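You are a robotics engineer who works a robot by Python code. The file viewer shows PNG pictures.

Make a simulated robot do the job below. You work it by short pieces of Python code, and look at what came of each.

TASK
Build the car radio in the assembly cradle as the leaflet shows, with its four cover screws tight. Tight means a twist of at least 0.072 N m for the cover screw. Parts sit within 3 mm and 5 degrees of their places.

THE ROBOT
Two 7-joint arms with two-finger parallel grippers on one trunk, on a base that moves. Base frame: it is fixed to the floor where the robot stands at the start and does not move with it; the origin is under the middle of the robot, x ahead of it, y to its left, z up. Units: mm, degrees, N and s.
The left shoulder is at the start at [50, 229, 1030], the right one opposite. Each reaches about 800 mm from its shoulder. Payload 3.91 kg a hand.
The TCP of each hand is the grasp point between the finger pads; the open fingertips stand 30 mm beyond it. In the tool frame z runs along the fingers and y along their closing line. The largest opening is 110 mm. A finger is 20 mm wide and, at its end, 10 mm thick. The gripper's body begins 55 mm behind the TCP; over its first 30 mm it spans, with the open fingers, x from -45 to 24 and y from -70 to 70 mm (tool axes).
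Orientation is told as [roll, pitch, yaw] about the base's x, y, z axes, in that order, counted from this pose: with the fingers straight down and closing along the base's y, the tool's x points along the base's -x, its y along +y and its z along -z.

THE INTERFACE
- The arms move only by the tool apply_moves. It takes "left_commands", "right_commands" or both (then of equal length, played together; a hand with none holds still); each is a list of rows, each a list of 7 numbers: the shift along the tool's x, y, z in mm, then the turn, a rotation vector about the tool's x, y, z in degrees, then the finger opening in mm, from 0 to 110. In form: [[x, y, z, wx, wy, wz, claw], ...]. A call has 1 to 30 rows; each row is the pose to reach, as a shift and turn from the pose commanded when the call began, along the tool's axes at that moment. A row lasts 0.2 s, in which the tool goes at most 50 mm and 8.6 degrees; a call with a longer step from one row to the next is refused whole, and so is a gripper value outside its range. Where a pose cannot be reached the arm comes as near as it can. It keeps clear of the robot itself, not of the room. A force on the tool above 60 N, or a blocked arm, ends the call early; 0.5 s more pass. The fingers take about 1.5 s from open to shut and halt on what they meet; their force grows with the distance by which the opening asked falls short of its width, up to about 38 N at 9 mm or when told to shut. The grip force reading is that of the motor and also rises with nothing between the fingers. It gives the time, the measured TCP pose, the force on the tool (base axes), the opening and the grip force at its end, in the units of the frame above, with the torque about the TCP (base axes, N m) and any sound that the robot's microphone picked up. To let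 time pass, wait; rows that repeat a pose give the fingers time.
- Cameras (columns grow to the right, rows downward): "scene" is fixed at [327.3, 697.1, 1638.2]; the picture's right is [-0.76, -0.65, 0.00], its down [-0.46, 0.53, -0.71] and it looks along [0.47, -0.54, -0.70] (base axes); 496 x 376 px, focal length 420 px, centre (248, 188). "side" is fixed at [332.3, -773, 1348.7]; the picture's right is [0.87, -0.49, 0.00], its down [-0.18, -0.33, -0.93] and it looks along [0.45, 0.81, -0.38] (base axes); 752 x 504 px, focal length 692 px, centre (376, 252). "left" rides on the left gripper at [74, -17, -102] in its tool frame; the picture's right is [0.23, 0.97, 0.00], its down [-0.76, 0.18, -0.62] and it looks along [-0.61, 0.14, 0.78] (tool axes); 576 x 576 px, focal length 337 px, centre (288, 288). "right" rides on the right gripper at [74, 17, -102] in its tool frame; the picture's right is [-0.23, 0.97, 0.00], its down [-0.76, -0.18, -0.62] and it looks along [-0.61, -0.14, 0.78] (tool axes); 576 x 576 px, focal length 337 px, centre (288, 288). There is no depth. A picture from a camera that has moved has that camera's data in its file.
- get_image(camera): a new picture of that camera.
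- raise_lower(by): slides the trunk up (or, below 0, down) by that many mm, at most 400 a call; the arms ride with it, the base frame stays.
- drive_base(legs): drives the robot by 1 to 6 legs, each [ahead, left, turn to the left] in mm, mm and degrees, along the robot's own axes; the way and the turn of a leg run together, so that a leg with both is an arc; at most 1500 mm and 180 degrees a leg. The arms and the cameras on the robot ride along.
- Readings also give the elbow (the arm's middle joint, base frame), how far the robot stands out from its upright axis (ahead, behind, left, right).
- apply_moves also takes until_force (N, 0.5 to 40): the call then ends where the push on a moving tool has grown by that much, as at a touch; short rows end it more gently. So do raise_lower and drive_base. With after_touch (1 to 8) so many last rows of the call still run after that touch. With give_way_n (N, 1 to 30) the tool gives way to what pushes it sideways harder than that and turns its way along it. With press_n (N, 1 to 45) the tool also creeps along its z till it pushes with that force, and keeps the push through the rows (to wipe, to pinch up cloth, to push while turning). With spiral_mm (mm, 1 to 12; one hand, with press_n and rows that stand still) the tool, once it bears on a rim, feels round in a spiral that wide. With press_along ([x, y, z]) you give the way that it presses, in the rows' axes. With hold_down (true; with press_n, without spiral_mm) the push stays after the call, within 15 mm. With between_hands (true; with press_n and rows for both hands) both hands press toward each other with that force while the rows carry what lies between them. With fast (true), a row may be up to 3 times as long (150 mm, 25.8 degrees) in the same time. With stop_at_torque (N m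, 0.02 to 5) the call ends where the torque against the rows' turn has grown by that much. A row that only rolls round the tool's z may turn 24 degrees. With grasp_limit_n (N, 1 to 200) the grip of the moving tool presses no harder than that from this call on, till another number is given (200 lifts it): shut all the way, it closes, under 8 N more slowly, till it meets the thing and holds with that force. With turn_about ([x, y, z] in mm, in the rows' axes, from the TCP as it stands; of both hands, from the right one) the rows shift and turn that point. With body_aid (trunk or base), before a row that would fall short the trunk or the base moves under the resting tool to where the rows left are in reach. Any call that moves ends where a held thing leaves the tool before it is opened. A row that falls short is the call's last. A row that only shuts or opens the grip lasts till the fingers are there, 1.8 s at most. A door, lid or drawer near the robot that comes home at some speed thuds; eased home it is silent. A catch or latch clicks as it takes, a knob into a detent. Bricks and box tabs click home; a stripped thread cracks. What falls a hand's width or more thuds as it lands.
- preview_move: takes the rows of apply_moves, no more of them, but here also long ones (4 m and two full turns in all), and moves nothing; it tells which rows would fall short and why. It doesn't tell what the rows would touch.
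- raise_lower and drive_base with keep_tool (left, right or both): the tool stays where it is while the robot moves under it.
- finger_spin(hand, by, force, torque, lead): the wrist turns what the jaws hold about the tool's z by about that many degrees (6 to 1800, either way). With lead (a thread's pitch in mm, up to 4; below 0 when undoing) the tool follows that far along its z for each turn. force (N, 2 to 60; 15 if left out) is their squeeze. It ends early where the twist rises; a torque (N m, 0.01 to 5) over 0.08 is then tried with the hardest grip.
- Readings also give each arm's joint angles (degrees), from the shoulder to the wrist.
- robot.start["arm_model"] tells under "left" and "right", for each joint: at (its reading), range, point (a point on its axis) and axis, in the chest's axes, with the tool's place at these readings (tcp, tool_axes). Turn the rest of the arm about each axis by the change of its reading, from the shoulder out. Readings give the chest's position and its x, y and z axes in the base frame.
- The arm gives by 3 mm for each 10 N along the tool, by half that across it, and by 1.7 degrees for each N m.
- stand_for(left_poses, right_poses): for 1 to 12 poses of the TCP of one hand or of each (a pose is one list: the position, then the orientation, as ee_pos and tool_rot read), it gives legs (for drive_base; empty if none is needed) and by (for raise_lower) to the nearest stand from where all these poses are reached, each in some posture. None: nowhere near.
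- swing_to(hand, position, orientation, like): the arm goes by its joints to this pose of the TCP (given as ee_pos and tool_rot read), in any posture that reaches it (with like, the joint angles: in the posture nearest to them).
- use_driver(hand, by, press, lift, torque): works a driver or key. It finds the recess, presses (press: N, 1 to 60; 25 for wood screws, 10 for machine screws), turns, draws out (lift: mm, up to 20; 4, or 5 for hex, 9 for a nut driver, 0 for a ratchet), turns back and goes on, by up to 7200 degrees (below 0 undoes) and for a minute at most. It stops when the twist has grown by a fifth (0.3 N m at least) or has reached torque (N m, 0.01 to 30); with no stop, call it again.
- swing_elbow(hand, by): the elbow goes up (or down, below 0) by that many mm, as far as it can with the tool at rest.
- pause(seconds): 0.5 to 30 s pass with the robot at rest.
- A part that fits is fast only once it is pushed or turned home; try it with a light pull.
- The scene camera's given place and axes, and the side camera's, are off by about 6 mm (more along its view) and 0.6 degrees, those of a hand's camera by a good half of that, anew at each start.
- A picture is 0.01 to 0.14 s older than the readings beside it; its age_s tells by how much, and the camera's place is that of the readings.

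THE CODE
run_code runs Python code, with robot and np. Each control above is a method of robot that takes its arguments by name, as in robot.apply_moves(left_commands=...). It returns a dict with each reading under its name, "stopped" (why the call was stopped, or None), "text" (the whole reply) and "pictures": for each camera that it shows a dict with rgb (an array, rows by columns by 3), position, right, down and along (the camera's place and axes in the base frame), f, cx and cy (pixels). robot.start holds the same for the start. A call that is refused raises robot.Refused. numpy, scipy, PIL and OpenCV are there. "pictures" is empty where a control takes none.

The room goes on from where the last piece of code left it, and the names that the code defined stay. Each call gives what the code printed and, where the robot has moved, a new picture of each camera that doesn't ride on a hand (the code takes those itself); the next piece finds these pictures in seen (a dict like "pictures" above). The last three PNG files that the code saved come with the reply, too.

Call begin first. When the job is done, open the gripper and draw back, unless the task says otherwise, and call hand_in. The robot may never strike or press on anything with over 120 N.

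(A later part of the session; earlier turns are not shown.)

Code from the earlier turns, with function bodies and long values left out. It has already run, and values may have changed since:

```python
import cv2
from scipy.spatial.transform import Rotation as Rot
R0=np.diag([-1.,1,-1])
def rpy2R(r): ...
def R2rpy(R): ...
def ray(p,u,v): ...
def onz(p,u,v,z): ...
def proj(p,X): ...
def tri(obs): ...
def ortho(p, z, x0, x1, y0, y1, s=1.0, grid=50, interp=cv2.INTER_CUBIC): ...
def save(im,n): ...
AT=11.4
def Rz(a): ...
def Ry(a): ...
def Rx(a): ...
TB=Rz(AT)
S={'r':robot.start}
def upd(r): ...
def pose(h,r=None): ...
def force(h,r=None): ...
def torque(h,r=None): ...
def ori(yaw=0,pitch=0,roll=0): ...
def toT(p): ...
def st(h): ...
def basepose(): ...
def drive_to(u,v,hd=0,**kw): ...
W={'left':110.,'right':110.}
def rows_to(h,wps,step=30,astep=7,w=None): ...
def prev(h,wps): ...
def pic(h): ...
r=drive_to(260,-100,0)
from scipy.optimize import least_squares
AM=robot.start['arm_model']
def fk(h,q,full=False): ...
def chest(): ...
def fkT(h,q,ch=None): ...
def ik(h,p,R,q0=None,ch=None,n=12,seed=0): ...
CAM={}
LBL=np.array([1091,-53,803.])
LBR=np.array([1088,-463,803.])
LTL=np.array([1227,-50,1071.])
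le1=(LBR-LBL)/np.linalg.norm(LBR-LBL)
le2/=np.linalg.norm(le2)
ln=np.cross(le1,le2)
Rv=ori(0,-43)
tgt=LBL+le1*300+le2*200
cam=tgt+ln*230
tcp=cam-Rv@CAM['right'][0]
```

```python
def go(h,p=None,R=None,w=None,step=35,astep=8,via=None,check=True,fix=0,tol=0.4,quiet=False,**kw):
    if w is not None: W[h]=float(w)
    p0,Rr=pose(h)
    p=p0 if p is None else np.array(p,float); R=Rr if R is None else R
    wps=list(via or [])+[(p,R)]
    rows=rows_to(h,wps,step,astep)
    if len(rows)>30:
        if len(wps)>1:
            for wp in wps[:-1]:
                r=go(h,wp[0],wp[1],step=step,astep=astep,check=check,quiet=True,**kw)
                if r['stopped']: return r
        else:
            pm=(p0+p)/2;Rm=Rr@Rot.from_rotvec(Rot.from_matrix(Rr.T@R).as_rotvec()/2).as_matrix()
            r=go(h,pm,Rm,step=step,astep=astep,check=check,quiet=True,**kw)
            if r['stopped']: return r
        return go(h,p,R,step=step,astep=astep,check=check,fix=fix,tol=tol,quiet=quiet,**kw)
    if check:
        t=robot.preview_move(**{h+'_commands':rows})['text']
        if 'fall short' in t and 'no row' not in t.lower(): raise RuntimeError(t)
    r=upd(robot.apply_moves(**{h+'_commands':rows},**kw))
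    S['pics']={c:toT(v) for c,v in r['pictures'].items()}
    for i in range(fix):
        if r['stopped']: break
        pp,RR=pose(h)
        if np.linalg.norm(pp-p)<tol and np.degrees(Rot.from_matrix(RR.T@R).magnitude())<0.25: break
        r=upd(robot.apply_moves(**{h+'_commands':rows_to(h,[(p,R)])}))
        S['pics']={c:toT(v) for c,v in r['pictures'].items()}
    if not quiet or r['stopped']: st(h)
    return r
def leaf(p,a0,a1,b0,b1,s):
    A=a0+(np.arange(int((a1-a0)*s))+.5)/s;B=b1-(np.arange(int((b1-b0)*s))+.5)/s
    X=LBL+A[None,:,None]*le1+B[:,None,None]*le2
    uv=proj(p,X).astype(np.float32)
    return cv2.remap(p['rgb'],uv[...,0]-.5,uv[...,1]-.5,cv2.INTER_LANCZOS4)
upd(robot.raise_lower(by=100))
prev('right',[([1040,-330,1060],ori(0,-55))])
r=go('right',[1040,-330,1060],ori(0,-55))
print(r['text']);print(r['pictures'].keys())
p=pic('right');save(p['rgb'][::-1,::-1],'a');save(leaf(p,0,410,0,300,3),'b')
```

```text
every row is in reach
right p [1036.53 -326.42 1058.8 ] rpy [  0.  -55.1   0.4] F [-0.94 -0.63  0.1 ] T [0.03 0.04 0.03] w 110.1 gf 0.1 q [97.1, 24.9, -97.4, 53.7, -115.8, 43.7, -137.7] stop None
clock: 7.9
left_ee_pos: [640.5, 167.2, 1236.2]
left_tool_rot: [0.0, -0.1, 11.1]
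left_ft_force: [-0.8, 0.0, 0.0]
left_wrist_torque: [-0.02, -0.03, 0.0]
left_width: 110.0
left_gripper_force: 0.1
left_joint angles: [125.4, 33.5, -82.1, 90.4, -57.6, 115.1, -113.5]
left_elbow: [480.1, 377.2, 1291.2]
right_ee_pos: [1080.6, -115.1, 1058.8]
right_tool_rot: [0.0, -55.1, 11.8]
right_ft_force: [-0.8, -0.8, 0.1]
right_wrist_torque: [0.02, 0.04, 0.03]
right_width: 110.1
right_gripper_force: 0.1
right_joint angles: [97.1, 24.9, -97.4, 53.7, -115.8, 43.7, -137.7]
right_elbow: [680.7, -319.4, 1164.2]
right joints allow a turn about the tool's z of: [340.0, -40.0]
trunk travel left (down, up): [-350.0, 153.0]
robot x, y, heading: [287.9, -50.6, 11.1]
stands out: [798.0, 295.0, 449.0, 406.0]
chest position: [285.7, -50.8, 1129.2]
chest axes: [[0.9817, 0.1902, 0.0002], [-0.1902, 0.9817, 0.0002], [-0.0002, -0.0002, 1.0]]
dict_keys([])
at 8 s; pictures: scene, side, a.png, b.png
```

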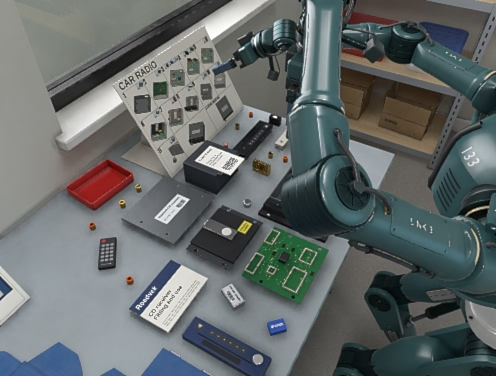

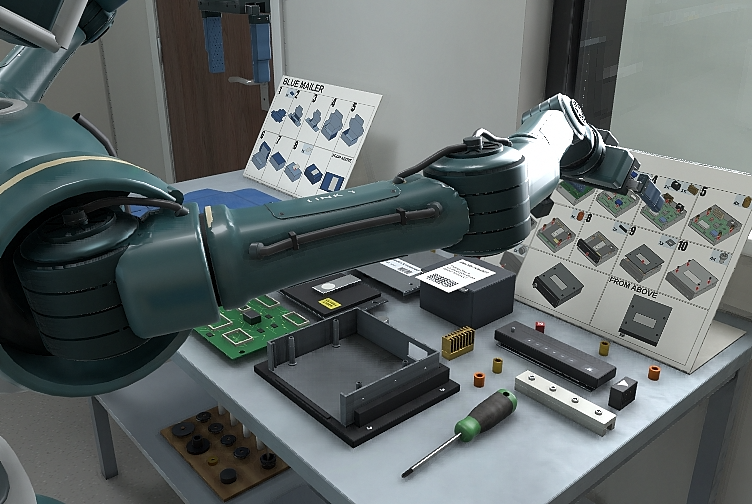

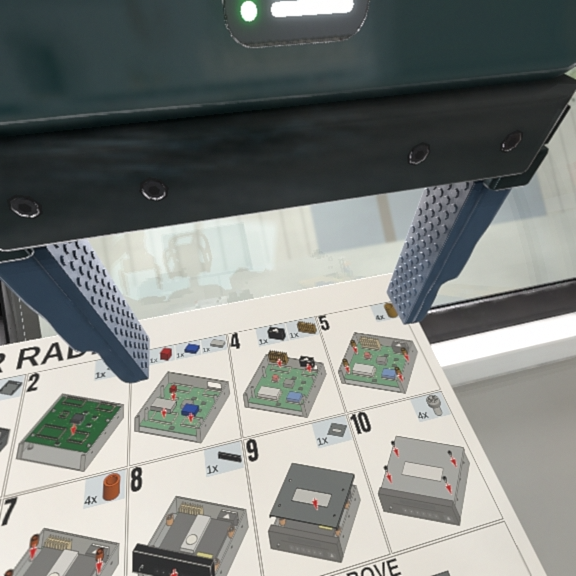

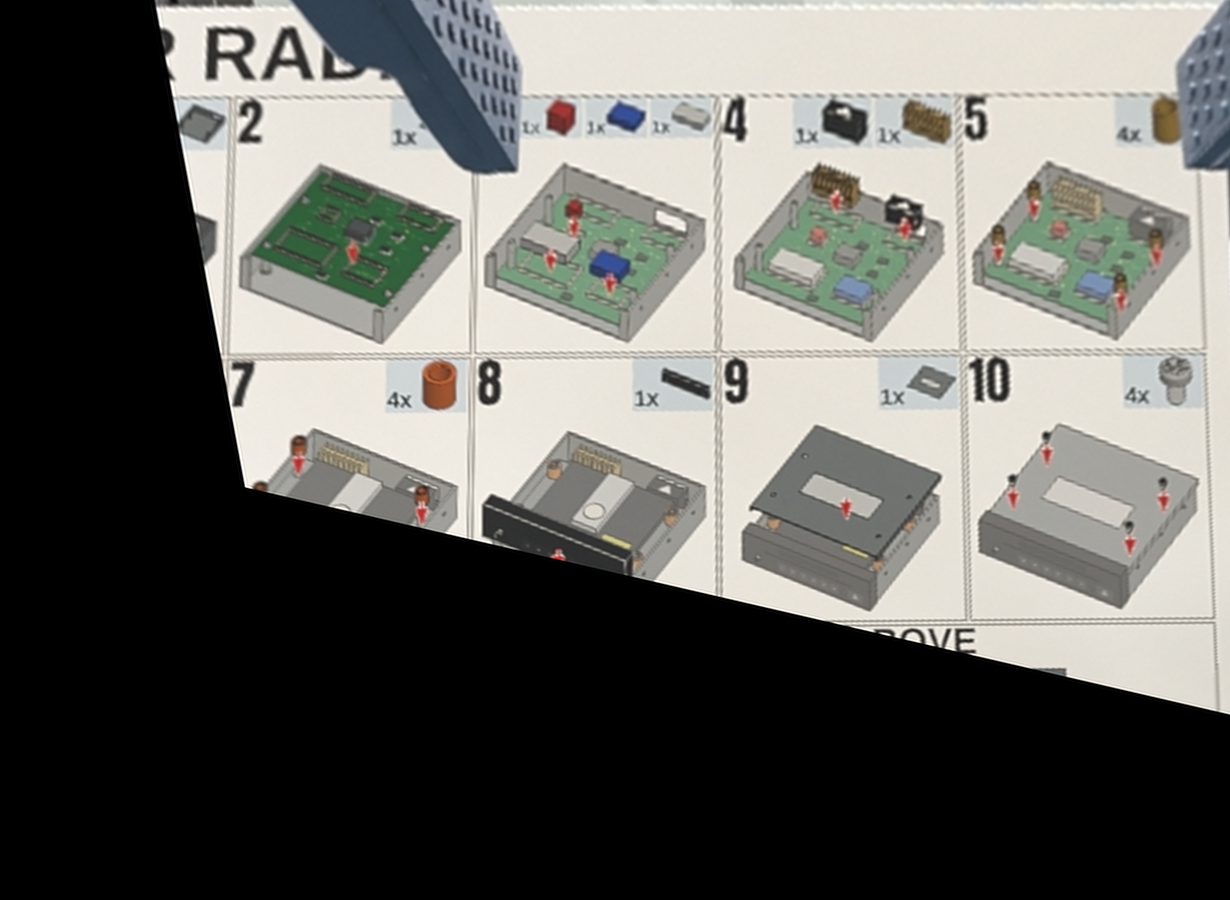

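```python
LP=[]
for t,pt in [([1085,-370,1020],-62),([1085,-250,1020],-62)]:
    r=go('right',t,ori(0,pt))
    LP.append(pic('right'))
save(leaf(LP[0],225,410,90,275,7),'a');save(leaf(LP[1],70,260,90,275,7),'b')
```

```text
right p [1086.74 -371.84 1021.  ] rpy [  0.4 -61.8  -0.3] F [-0.39  0.08  0.1 ] T [-0.    0.04 -0.01] w 110.1 gf 0.0 q [89.0, 16.8, -93.5, 28.0, -107.8, 27.6, -156.2] stop None
right p [1087.49 -248.76 1018.5 ] rpy [ -0.6 -62.    0.2] F [-0.25  0.26 -0.7 ] T [-0.02  0.    0.  ] w 110.1 gf 0.0 q [89.5, 2.0, -98.4, 22.0, -118.0, 30.8, -139.0] stop None
at 10 s; pictures: scene, side, a.png, b.png
```

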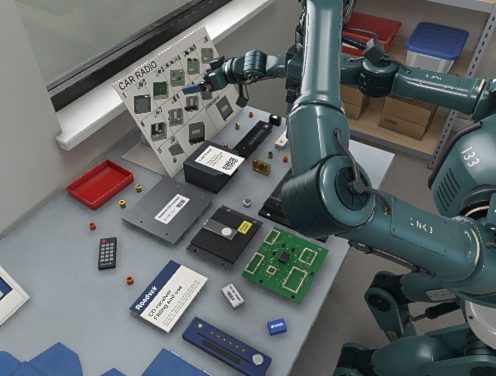

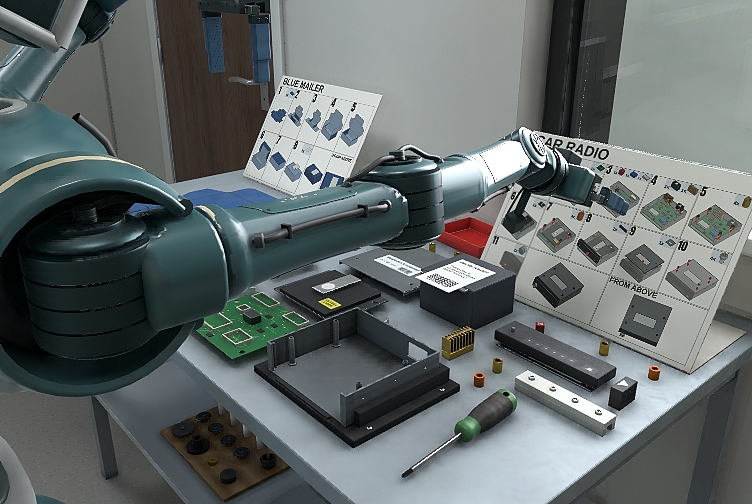

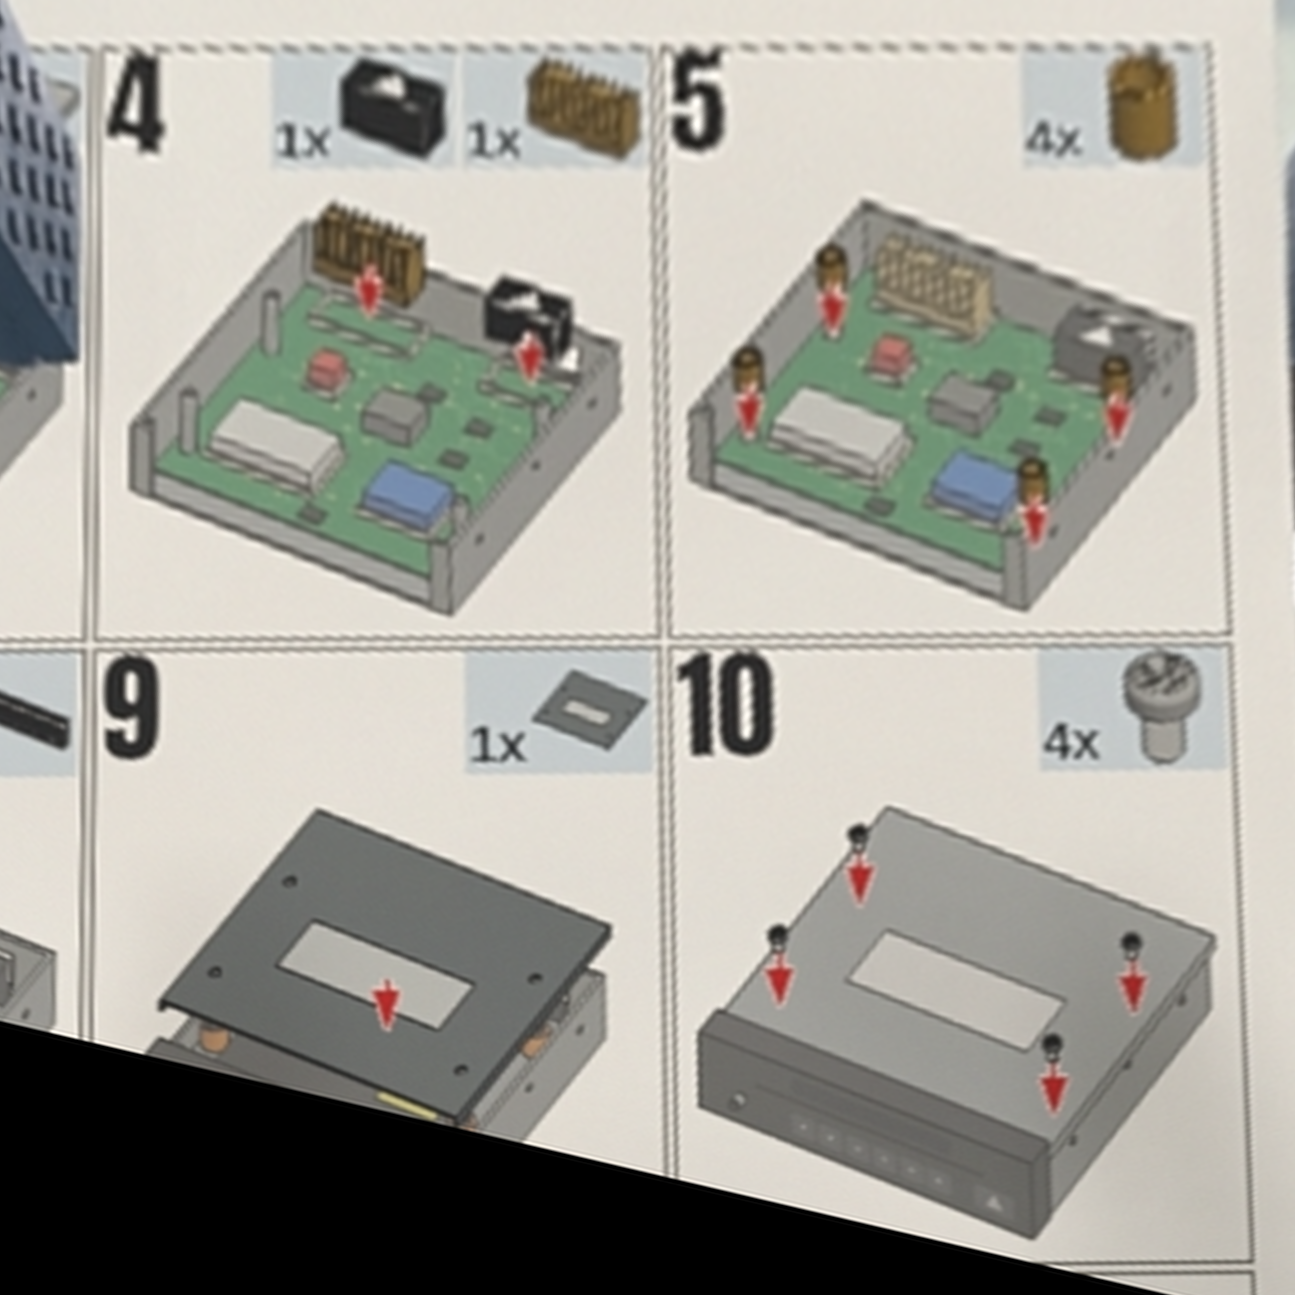

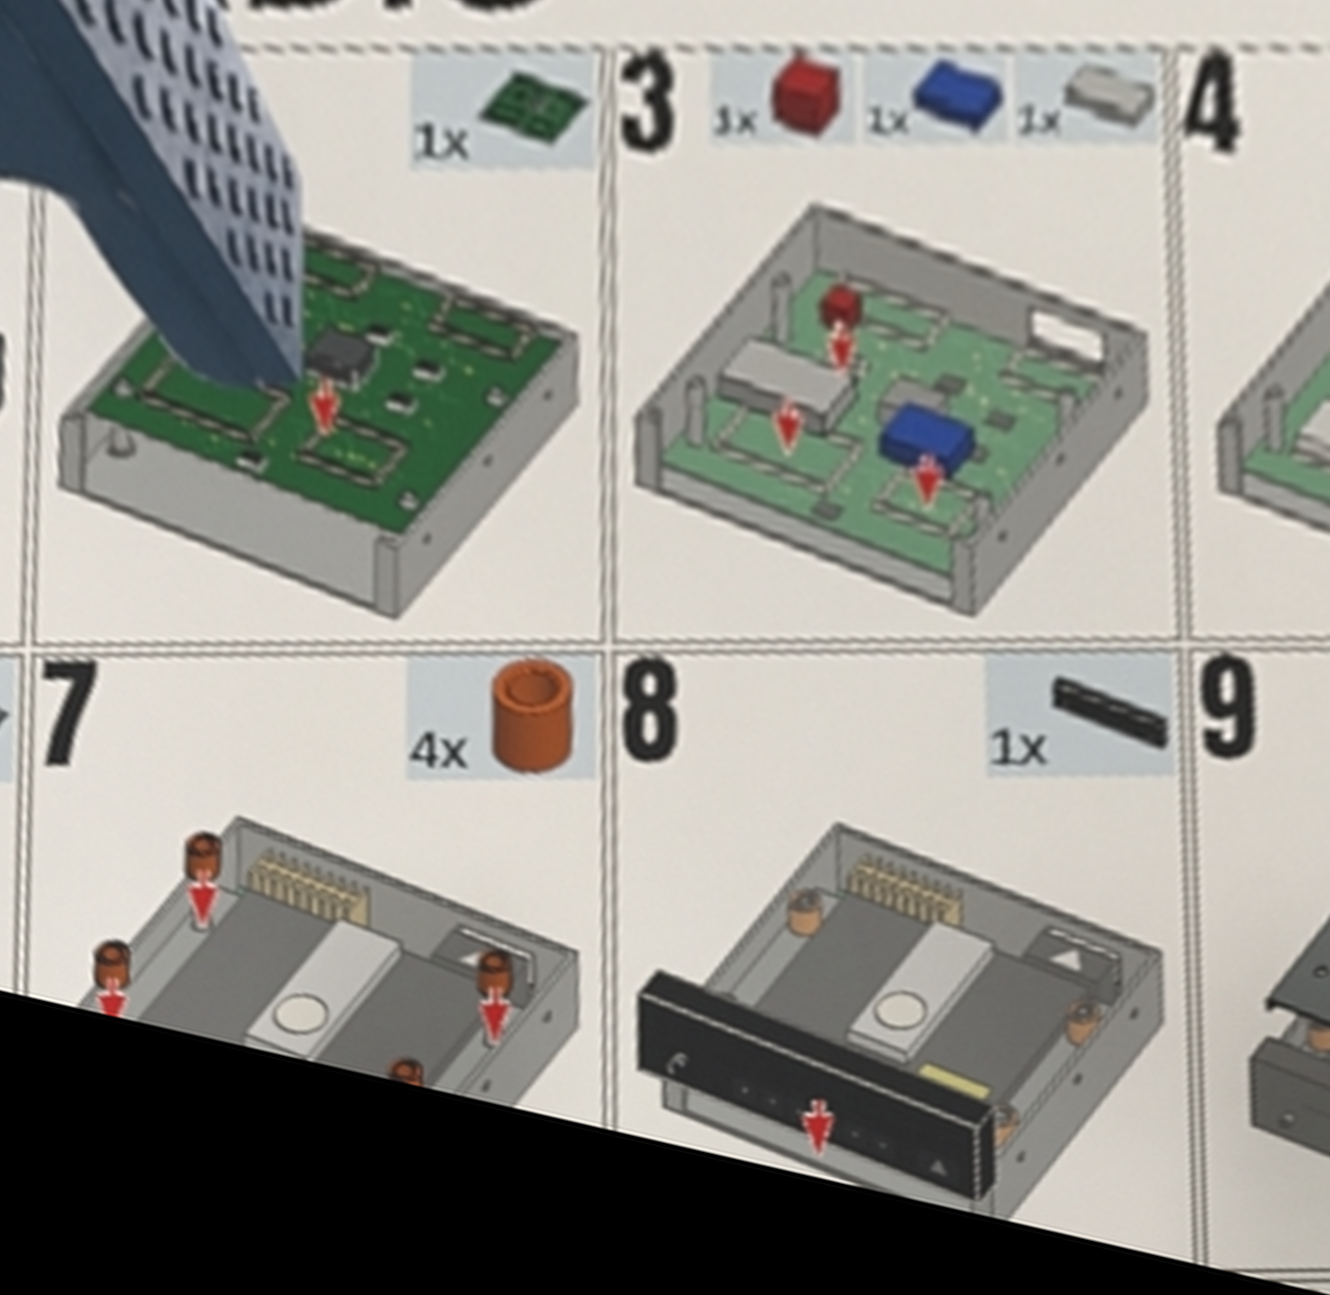

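```python
r=go('right',[1000,-300,985],ori(0,-42));LP.append(pic('right'))
r=go('right',[1020,-130,1010],ori(18,-50));LP.append(pic('right'))
save(leaf(LP[2],60,410,0,190,4),'a');save(leaf(LP[3],0,180,0,280,5),'b')
save(LP[3]['rgb'][::-1,::-1],'c')
scT=toT(seen['scene'])
for z in [0,100,200,300]: print(z,onz(scT,338,325,z),onz(scT,345,372,z))
```

```text
right p [1001.76 -301.55  984.7 ] rpy [ -0.1 -42.3   0.1] F [ 0.35 -0.28 -0.5 ] T [-0.01  0.   -0.01] w 110.1 gf 0.1 q [93.8, 23.5, -99.2, 56.5, -110.1, 51.2, -137.3] stop None
right p [1018.03 -130.29 1014.6 ] rpy [  0.3 -50.   17.6] F [ 0.39 -0.59  0.  ] T [ 0.05 -0.02 -0.04] w 110.1 gf 0.0 q [92.5, 4.5, -95.1, 42.7, -107.2, 42.5, -149.9] stop None
0 [ 548.71 -306.88    0.  ] [ 455.85 -136.77    0.  ]
100 [ 543.21 -250.38  100.  ] [456.02 -90.66 100.  ]
200 [ 537.71 -193.88  200.  ] [456.19 -44.55 200.  ]
300 [ 532.21 -137.39  300.  ] [456.36   1.57 300.  ]
at 13 s; pictures: scene, side, a.png, b.png, c.png
```

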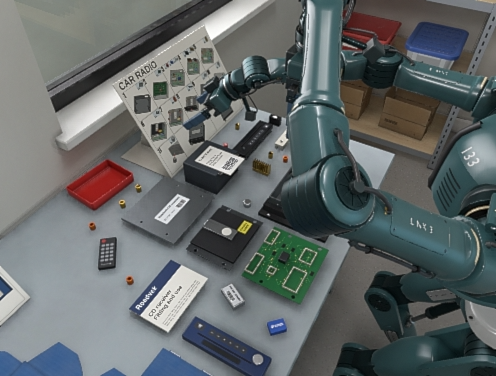

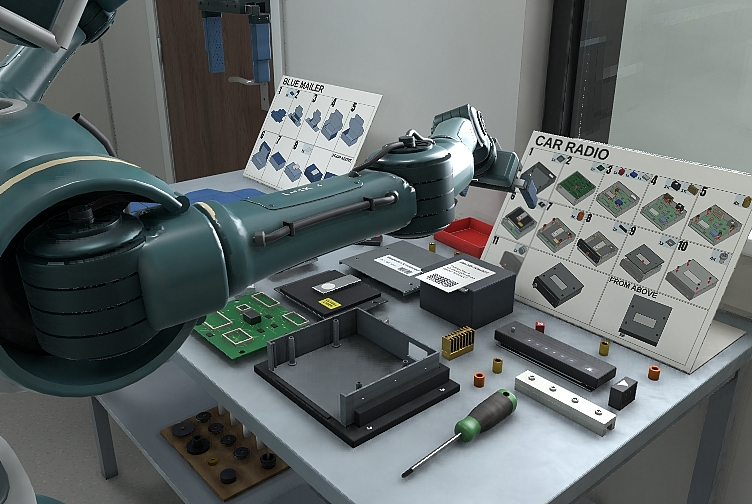

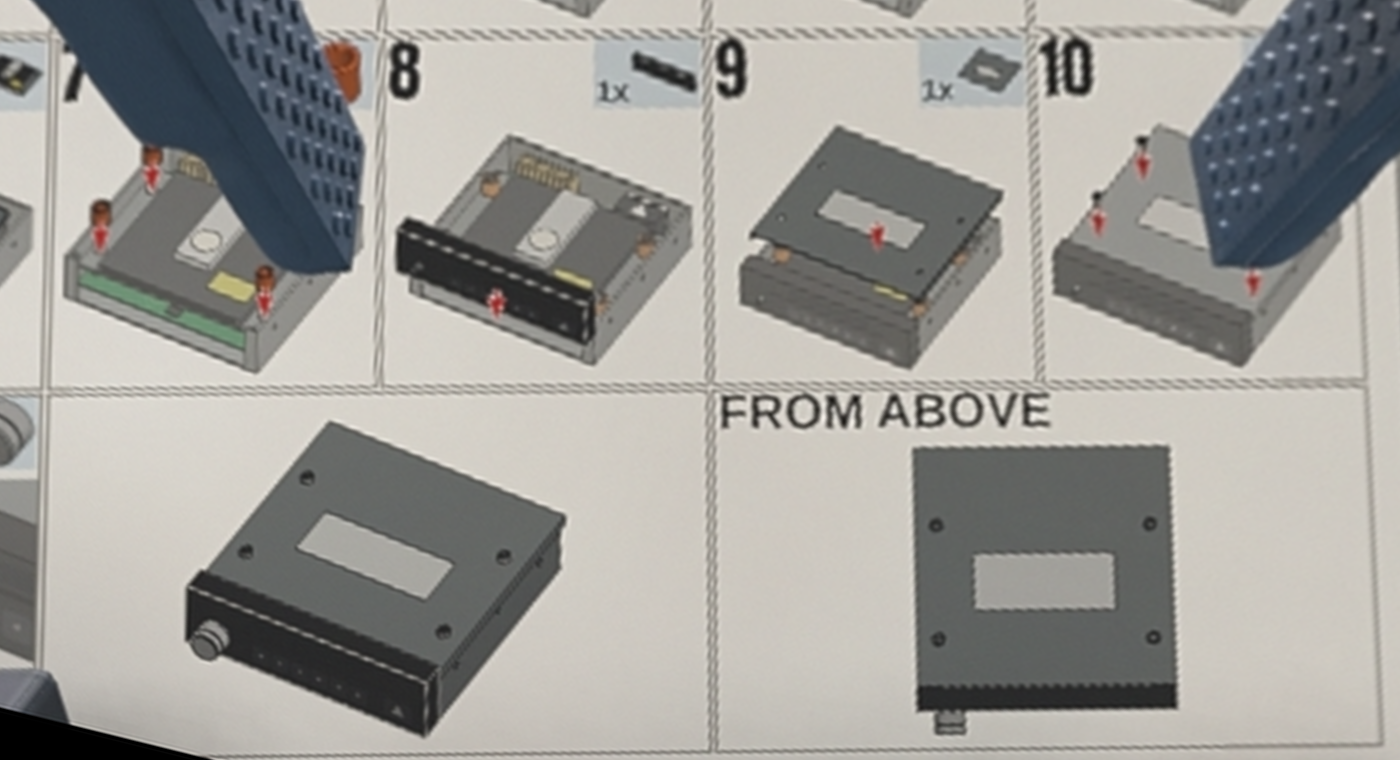

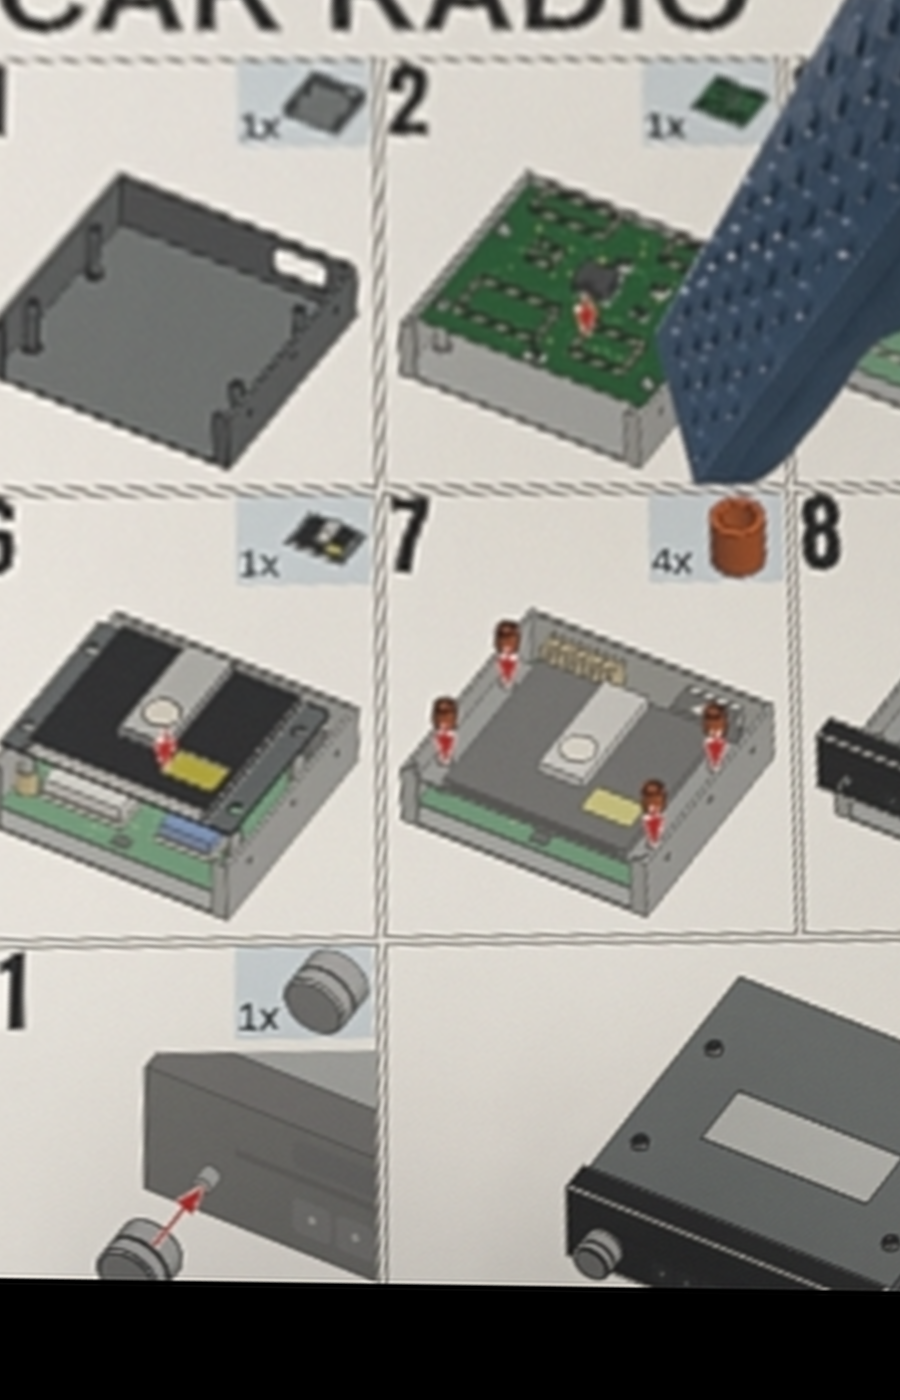

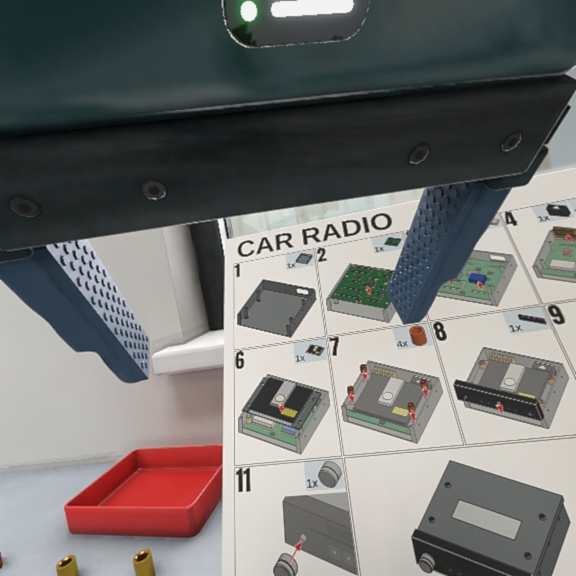

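```python
DB=[]
def snap(h,n=1,tag=''):
    ims=[]
    for i in range(n):
        r=robot.get_image(camera=h);ims.append(r['pictures'][h]['rgb'].astype(np.float32))
    p=toT(r['pictures'][h]);p['rgb']=np.clip(np.mean(ims,0)+.5,0,255).astype(np.uint8)
    p['h']=h;p['tp'],p['tR']=pose(h);p['tag']=tag;p['id']=len(DB);p['w']=S['r'][h+'_width'];p['q']=S['r'][h+'_joint angles']
    DB.append(p);return p
def camrel(p): 
    Rc=np.stack([p['right'],p['down'],p['along']],1)
    return p['tR'].T@(p['position']-p['tp']), np.degrees(Rot.from_matrix(p['tR'].T@Rc).as_rotvec())
r=go('right',[720,-175,960],ori(0,0),via=[([900,-175,1030],ori(0,-30))])
print(robot.get_image(camera='right')['text'])
p=snap('right');print(camrel(p))
upd(robot.pause(seconds=0.5));st('right')
p=snap('right');print(camrel(p))
upd(robot.pause(seconds=0.5));st('right')
p=snap('right');print(camrel(p))
save(cv2.resize(p['rgb'][::-1,::-1],None,fx=2,fy=2,interpolation=cv2.INTER_CUBIC),'a')
```

```text
right p [ 718.37 -177.08  959.  ] rpy [-0.2 -0.2  0.1] F [0.26 0.76 0.3 ] T [0.01 0.01 0.01] w 110.1 gf 0.0 q [98.4, 25.8, -97.3, 98.2, -83.2, 85.5, -108.8] stop None
taken
(array([  72.62,   17.66, -101.32]), array([-27.34, -34.52,  98.81]))
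right p [ 718.49 -177.01  959.2 ] rpy [-0.2 -0.2  0.1] F [-0.49  0.1  -0.2 ] T [ 0.03 -0.02 -0.01] w 110.1 gf 0.1 q [98.4, 25.7, -97.3, 98.1, -83.2, 85.5, -108.9] stop None
(array([  72.64,   17.56, -101.32]), array([-27.33, -34.51,  98.8 ]))
right p [ 718.51 -176.91  959.2 ] rpy [-0.2 -0.2  0.1] F [0.51 0.51 0.1 ] T [-0.01  0.05  0.  ] w 110.1 gf 0.0 q [98.4, 25.7, -97.3, 98.1, -83.2, 85.5, -108.9] stop None
(array([  72.64,   17.56, -101.32]), array([-27.35, -34.52,  98.79]))
at 16 s; pictures: scene, side, a.png
```

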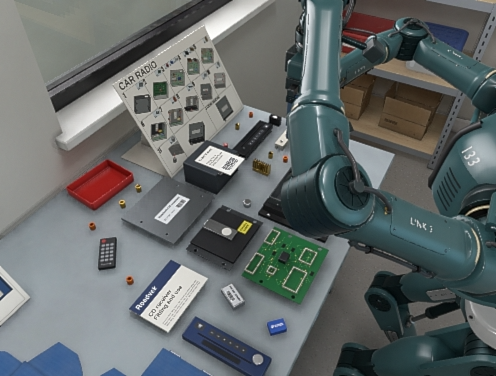

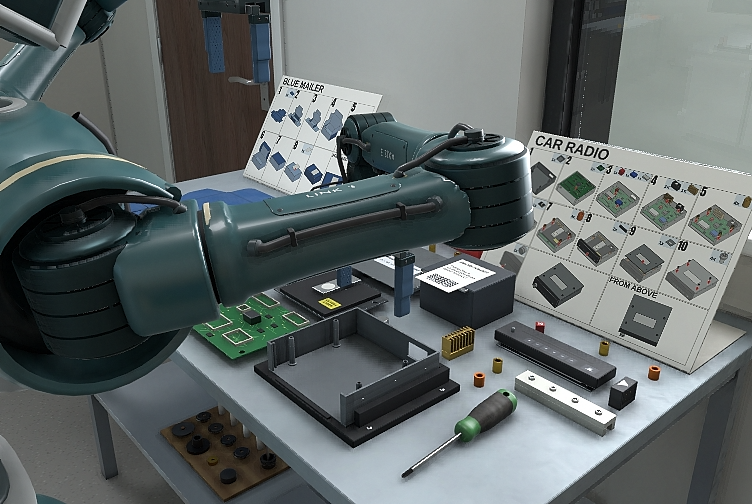

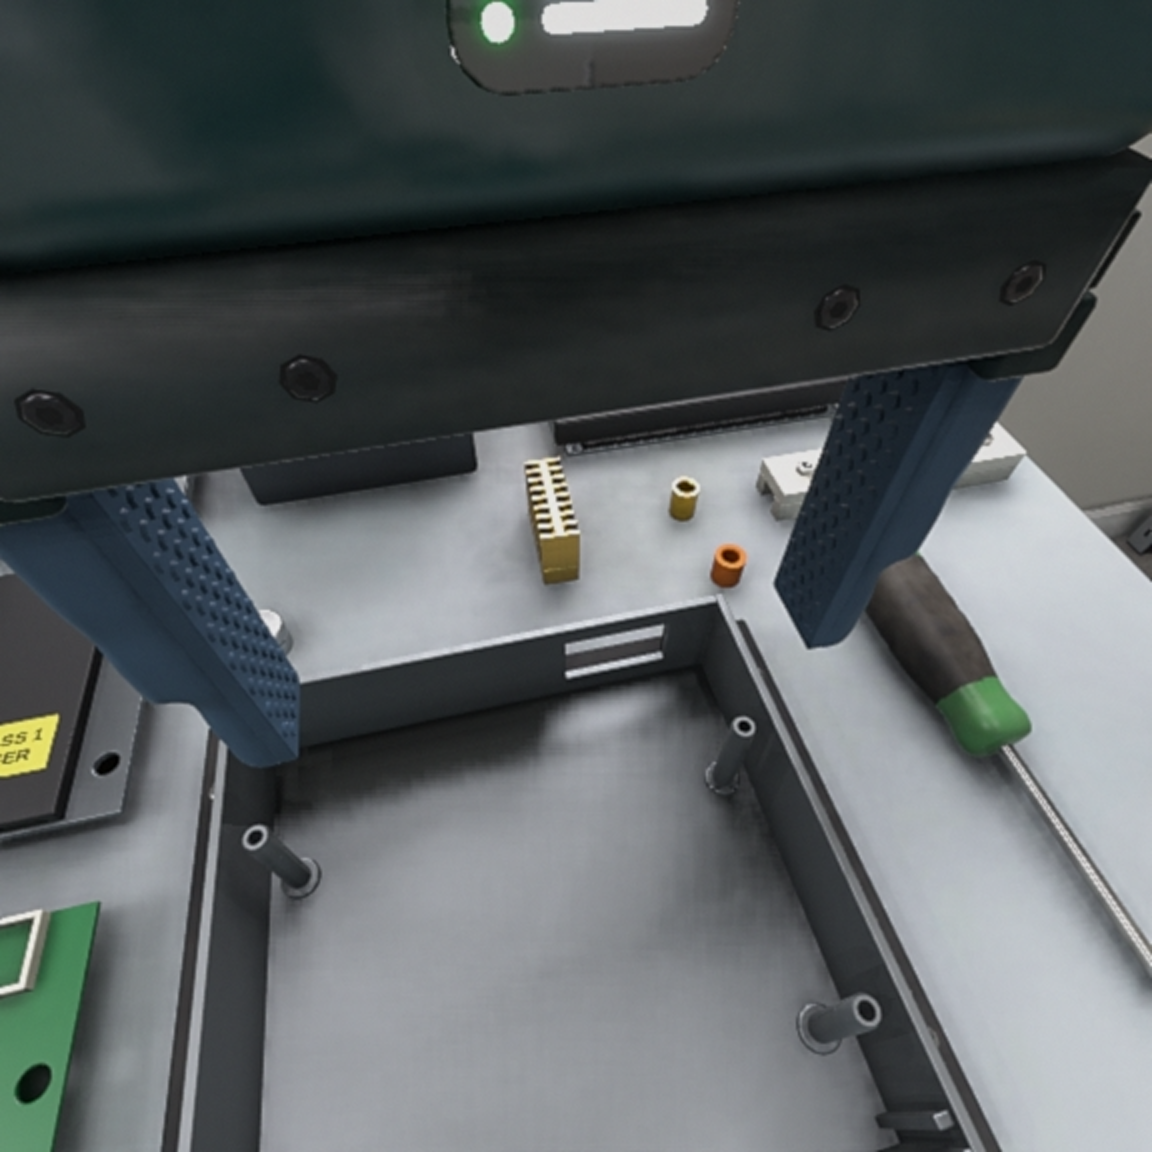

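```python
PARK={'left':([560,400,1080],ori(0,0)),'right':([560,-560,1080],ori(0,0))}
go('left',*PARK['left'])
def settle(h): upd(robot.pause(seconds=0.5))
def view(h,p,R,tag='',n=1,**kw):
    r=go(h,p,R,quiet=True,**kw)
    if r['stopped']: raise RuntimeError(r['stopped'])
    settle(h); return snap(h,n,tag)
def lookpose(h,target,R,dist):
    # TCP so that target lies in the middle of the free part of the picture
    c=CAM[h][0]; d=np.array([-74.,-c[1],200.]); d/=np.linalg.norm(d)
    return np.array(target,float)-R@(c+d*dist)
todo=[]
for tgt,yaw,pit,rol,dist in [([690,-175,830],0,0,0,270),([690,-175,830],0,15,0,280),([690,-175,830],45,0,0,270),([690,-175,830],90,0,0,270),([690,-175,830],130,0,0,270),
      ([680,-60,810],90,0,0,290),([680,50,805],90,0,0,280),([680,50,805],60,-20,0,280),([680,50,805],30,10,0,270),([680,50,805],0,0,0,270),([680,50,805],0,-20,15,290),([680,20,805],-30,0,0,280),([680,-60,805],-40,0,0,300),([690,-175,830],-45,0,0,270),([690,-175,830],-10,0,-25,280),([690,-175,830],0,-25,0,280)]:
    R=ori(yaw,pit,rol);t=lookpose('right',tgt,R,dist)
    try:
        p=view('right',t,R,'cal');print(p['id'],p['tp'],p['q'],camrel(p))
    except Exception as e: print(yaw,pit,t,str(e)[:200])
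def sheet(ps,name,cols=4,sz=384):
    ims=[]
    for p in ps:
        im=cv2.resize(np.ascontiguousarray(p['rgb'][::-1,::-1]),(sz,sz),interpolation=cv2.INTER_AREA);cv2.putText(im,str(p['id']),(5,25),0,0.9,(255,255,0),2);ims.append(im[0:])
    while len(ims)%cols: ims.append(np.zeros_like(ims[0]))
    save(np.vstack([np.hstack(ims[i:i+cols]) for i in range(0,len(ims),cols)]),name)
sheet(DB[3:],'a')
```

```text
Traceback (most recent call last):
  File "code11", line 3, in <module>
    go('left',*PARK['left'])
    ~~^^^^^^^^^^^^^^^^^^^^^^
  File "code7", line 20, in go
    if 'fall short' in t and 'no row' not in t.lower(): raise RuntimeError(t)
                                                        ^^^^^^^^^^^^^^^^^^^^^
RuntimeError: left hand would fall short: row 10, 11, 12 (row 10: joint 1, 6 at its end (1 is at the shoulder); short by 34.0 mm and 0.0 degrees; another posture of the arm reaches the last pose; with body_aid the robot looks for a place from which the rows are in reach)
at 16 s; pictures: scene, side
```

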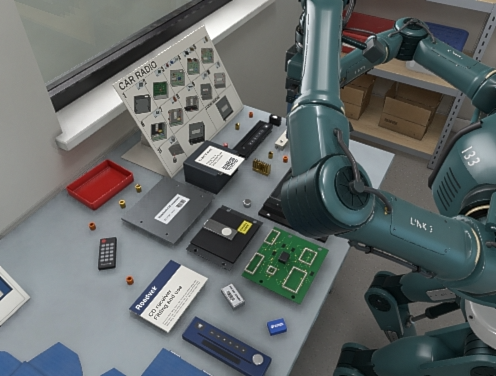

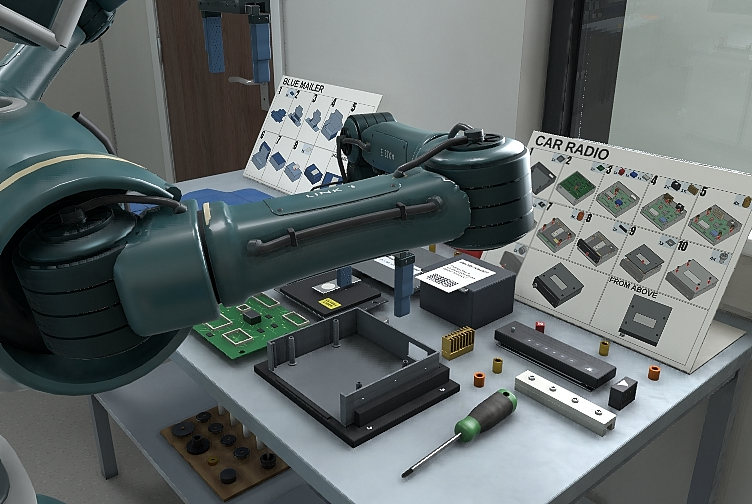

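```python
PARK={'left':([680,420,1030],ori(20,0)),'right':([680,-600,1030],ori(-20,0))}
go('left',*PARK['left'],via=[([720,150,1060],ori(0,0))])
def settle(h): upd(robot.pause(seconds=0.5))
def view(h,p,R,tag='',n=1,**kw):
    r=go(h,p,R,quiet=True,**kw)
    if r['stopped']: raise RuntimeError(r['stopped'])
    settle(h); return snap(h,n,tag)
def lookpose(h,target,R,dist):
    c=CAM[h][0]; d=np.array([-74.,-c[1],200.]); d/=np.linalg.norm(d)
    return np.array(target,float)-R@(c+d*dist)
def sheet(ps,name,cols=4,sz=384):
    ims=[]
    for p in ps:
        im=cv2.resize(np.ascontiguousarray(p['rgb'][::-1,::-1]),(sz,sz),interpolation=cv2.INTER_AREA);cv2.putText(im,str(p['id']),(5,25),0,0.9,(255,255,0),2);ims.append(im[0:])
    while len(ims)%cols: ims.append(np.zeros_like(ims[0]))
    save(np.vstack([np.hstack(ims[i:i+cols]) for i in range(0,len(ims),cols)]),name)
for tgt,yaw,pit,rol,dist in [([690,-175,830],0,0,0,270),([690,-175,830],0,15,0,280),([690,-175,830],40,0,0,270),([690,-175,830],0,-25,0,280),([690,-175,830],-45,0,0,270),([690,-175,830],-90,0,0,270),([690,-175,830],-135,0,0,270),([690,-175,830],-180,0,0,270),
      ([680,-60,810],-135,0,0,290),([680,50,805],-135,0,0,280),([680,50,805],-90,10,0,280),([680,50,805],-45,0,0,270),([680,50,805],0,0,0,270),([680,50,805],0,-20,15,290),([680,50,805],40,0,0,280),([680,-60,805],40,-15,0,300)]:
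    R=ori(yaw,pit,rol);t=lookpose('right',tgt,R,dist)
    try:
        p=view('right',t,R,'cal');print(p['id'],p['tp'],p['q'],*camrel(p))
    except Exception as e: print(yaw,pit,t,str(e)[:200])
sheet(DB[3:],'a')
```

```text
left p [ 683.09  419.97 1028.3 ] rpy [ 0.1 -0.1 19.7] F [ 0.82 -0.47  0.3 ] T [-0.   -0.01  0.03] w 110.0 gf 0.0 q [114.8, 80.8, -102.9, 85.6, -87.0, 101.8, -155.2] stop None
3 [ 672.2  -170.32  979.3 ] [100.7, 27.3, -95.0, 107.7, -80.6, 87.0, -100.8] [  72.7    17.04 -101.87] [-27.43 -34.5   98.68]
4 [ 705.7 -168.1  991.6] [98.1, 21.6, -93.2, 87.4, -69.0, 96.1, -114.1] [  73.23   17.32 -102.74] [-27.39 -34.62  98.62]
5 [ 674.49 -184.25  980.2 ] [98.3, 29.8, -92.5, 108.7, -82.6, 89.4, -141.9] [  72.9    16.84 -100.62] [-27.32 -34.64  98.76]
6 [ 602.08 -170.47  966.2 ] [99.6, 26.7, -97.4, 137.3, -110.1, 90.3, -69.0] [  74.35   16.04 -100.69] [-27.4  -34.49  98.79]
7 [ 677.79 -156.76  980.9 ] [94.7, 24.7, -88.7, 105.0, -84.8, 92.2, -54.9] [  71.93   17.5  -101.67] [-27.43 -34.58  98.66]
8 [ 695.75 -155.69  981.2 ] [96.8, 23.6, -90.8, 101.0, -83.8, 90.9, -13.2] [  72.69   18.   -100.49] [-27.35 -34.6   98.85]
9 [ 707.19 -164.22  980.  ] [97.4, 24.4, -91.9, 99.3, -83.2, 90.2, 29.5] [  75.45   16.51 -101.21] [-27.47 -34.72  98.73]
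10 [ 709.4  -180.07  982.7 ] [98.8, 27.3, -93.6, 100.5, -82.0, 88.7, 72.3] [  73.32   17.12 -101.79] [-27.3  -34.6   98.62]
11 [704.87 -45.21 977.1 ] [96.4, 3.7, -91.5, 83.1, -83.4, 89.6, 33.8] [  72.89   18.63 -101.83] [-27.37 -34.56  98.71]
12 [697.49  61.86 967.8 ] [95.2, -17.5, -92.1, 59.8, -84.0, 89.2, 31.6] [  74.24   17.05 -100.44] [-27.34 -34.54  98.9 ]
13 [686.68  45.67 966.7 ] [92.4, -6.7, -89.0, 75.6, -86.5, 81.4, -8.1] [  74.29   18.52 -101.95] [-27.39 -34.63  98.64]
14 [668.57  66.67 955.7 ] [93.4, -16.8, -91.6, 66.4, -86.1, 88.8, -52.6] [  73.85   18.24 -101.14] [-27.34 -34.55  98.84]
15 [659.41  56.17 954.9 ] [93.0, -14.3, -90.9, 71.4, -86.5, 89.4, -94.6] [  73.52   18.16 -101.84] [-27.42 -34.52  98.69]
16 [597.31  13.3  953.  ] [96.1, 0.1, -95.7, 113.2, -110.9, 76.9, -65.9] [  74.69   17.52 -103.13] [-27.43 -34.53  98.77]
17 [660.39  39.24 965.8 ] [95.9, -10.7, -92.3, 76.1, -83.7, 87.6, -134.1] [  73.61   17.81 -100.12] [-27.47 -34.63  98.72]
18 [ 619.66 -104.54  967.7 ] [97.9, 21.6, -93.4, 122.0, -97.1, 78.6, -118.6] [  72.39   16.81 -101.55] [-27.53 -34.52  98.72]
at 51 s; pictures: scene, side, a.png
```

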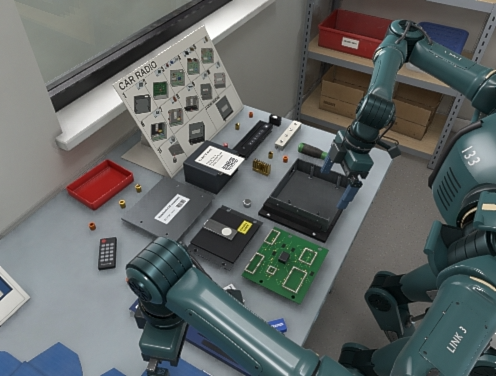

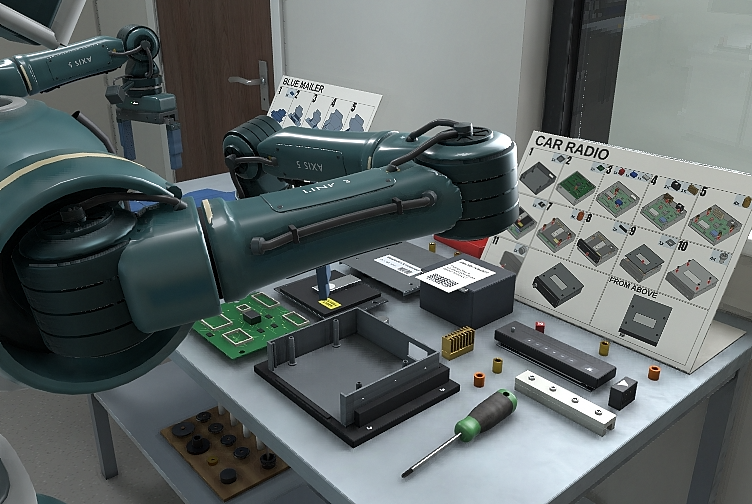

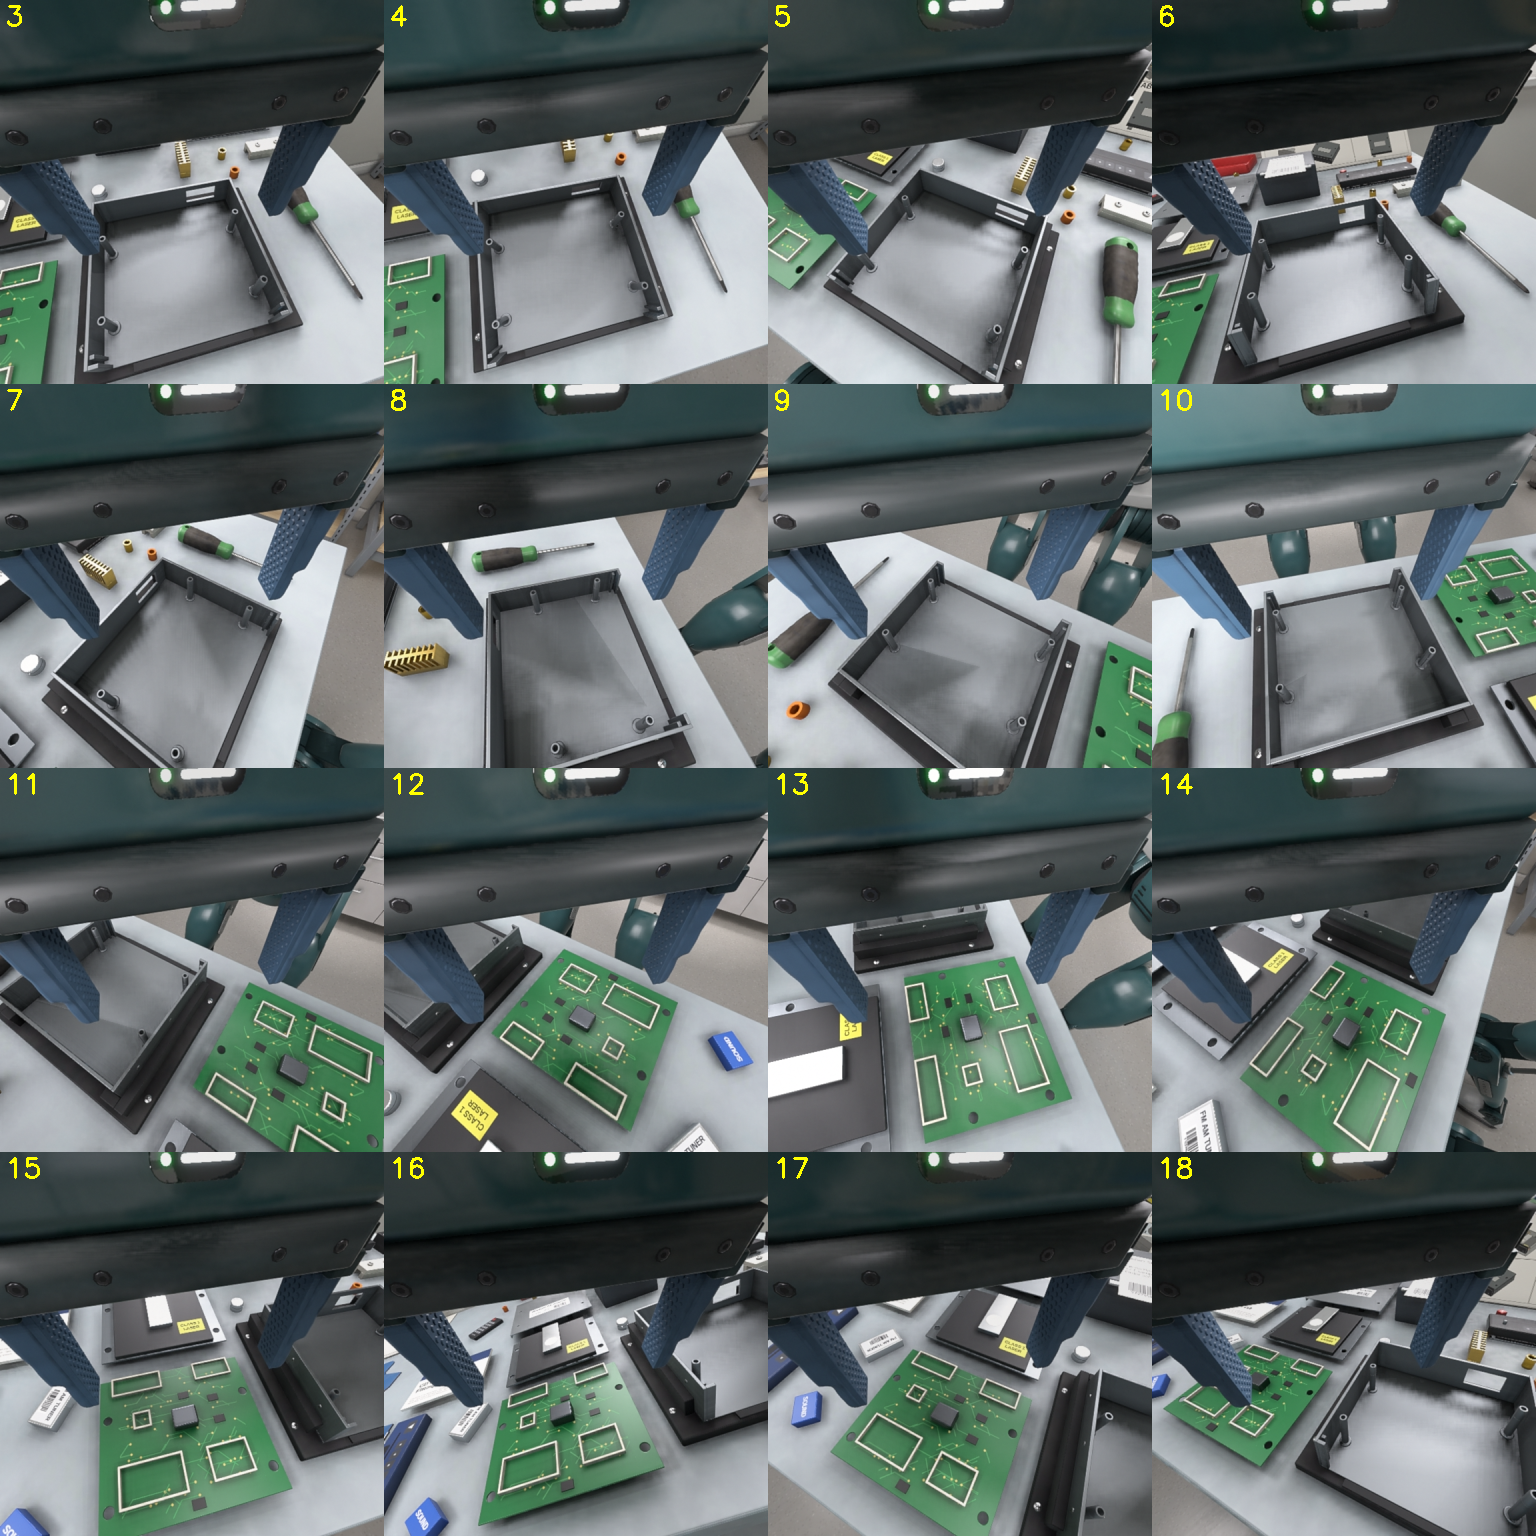

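```python
save(ortho(DB[15],806,580,780,-50,150,5,grid=20),'a')
save(ortho(DB[13],806,580,780,-50,150,5,grid=20),'b')
save(np.hstack([ortho(DB[4],850,600,820,-290,-60,3.3,grid=20),ortho(DB[10],850,600,820,-290,-60,3.3,grid=20)]),'c')
```

```text
at 51 s; pictures: a.png, b.png, c.png
```

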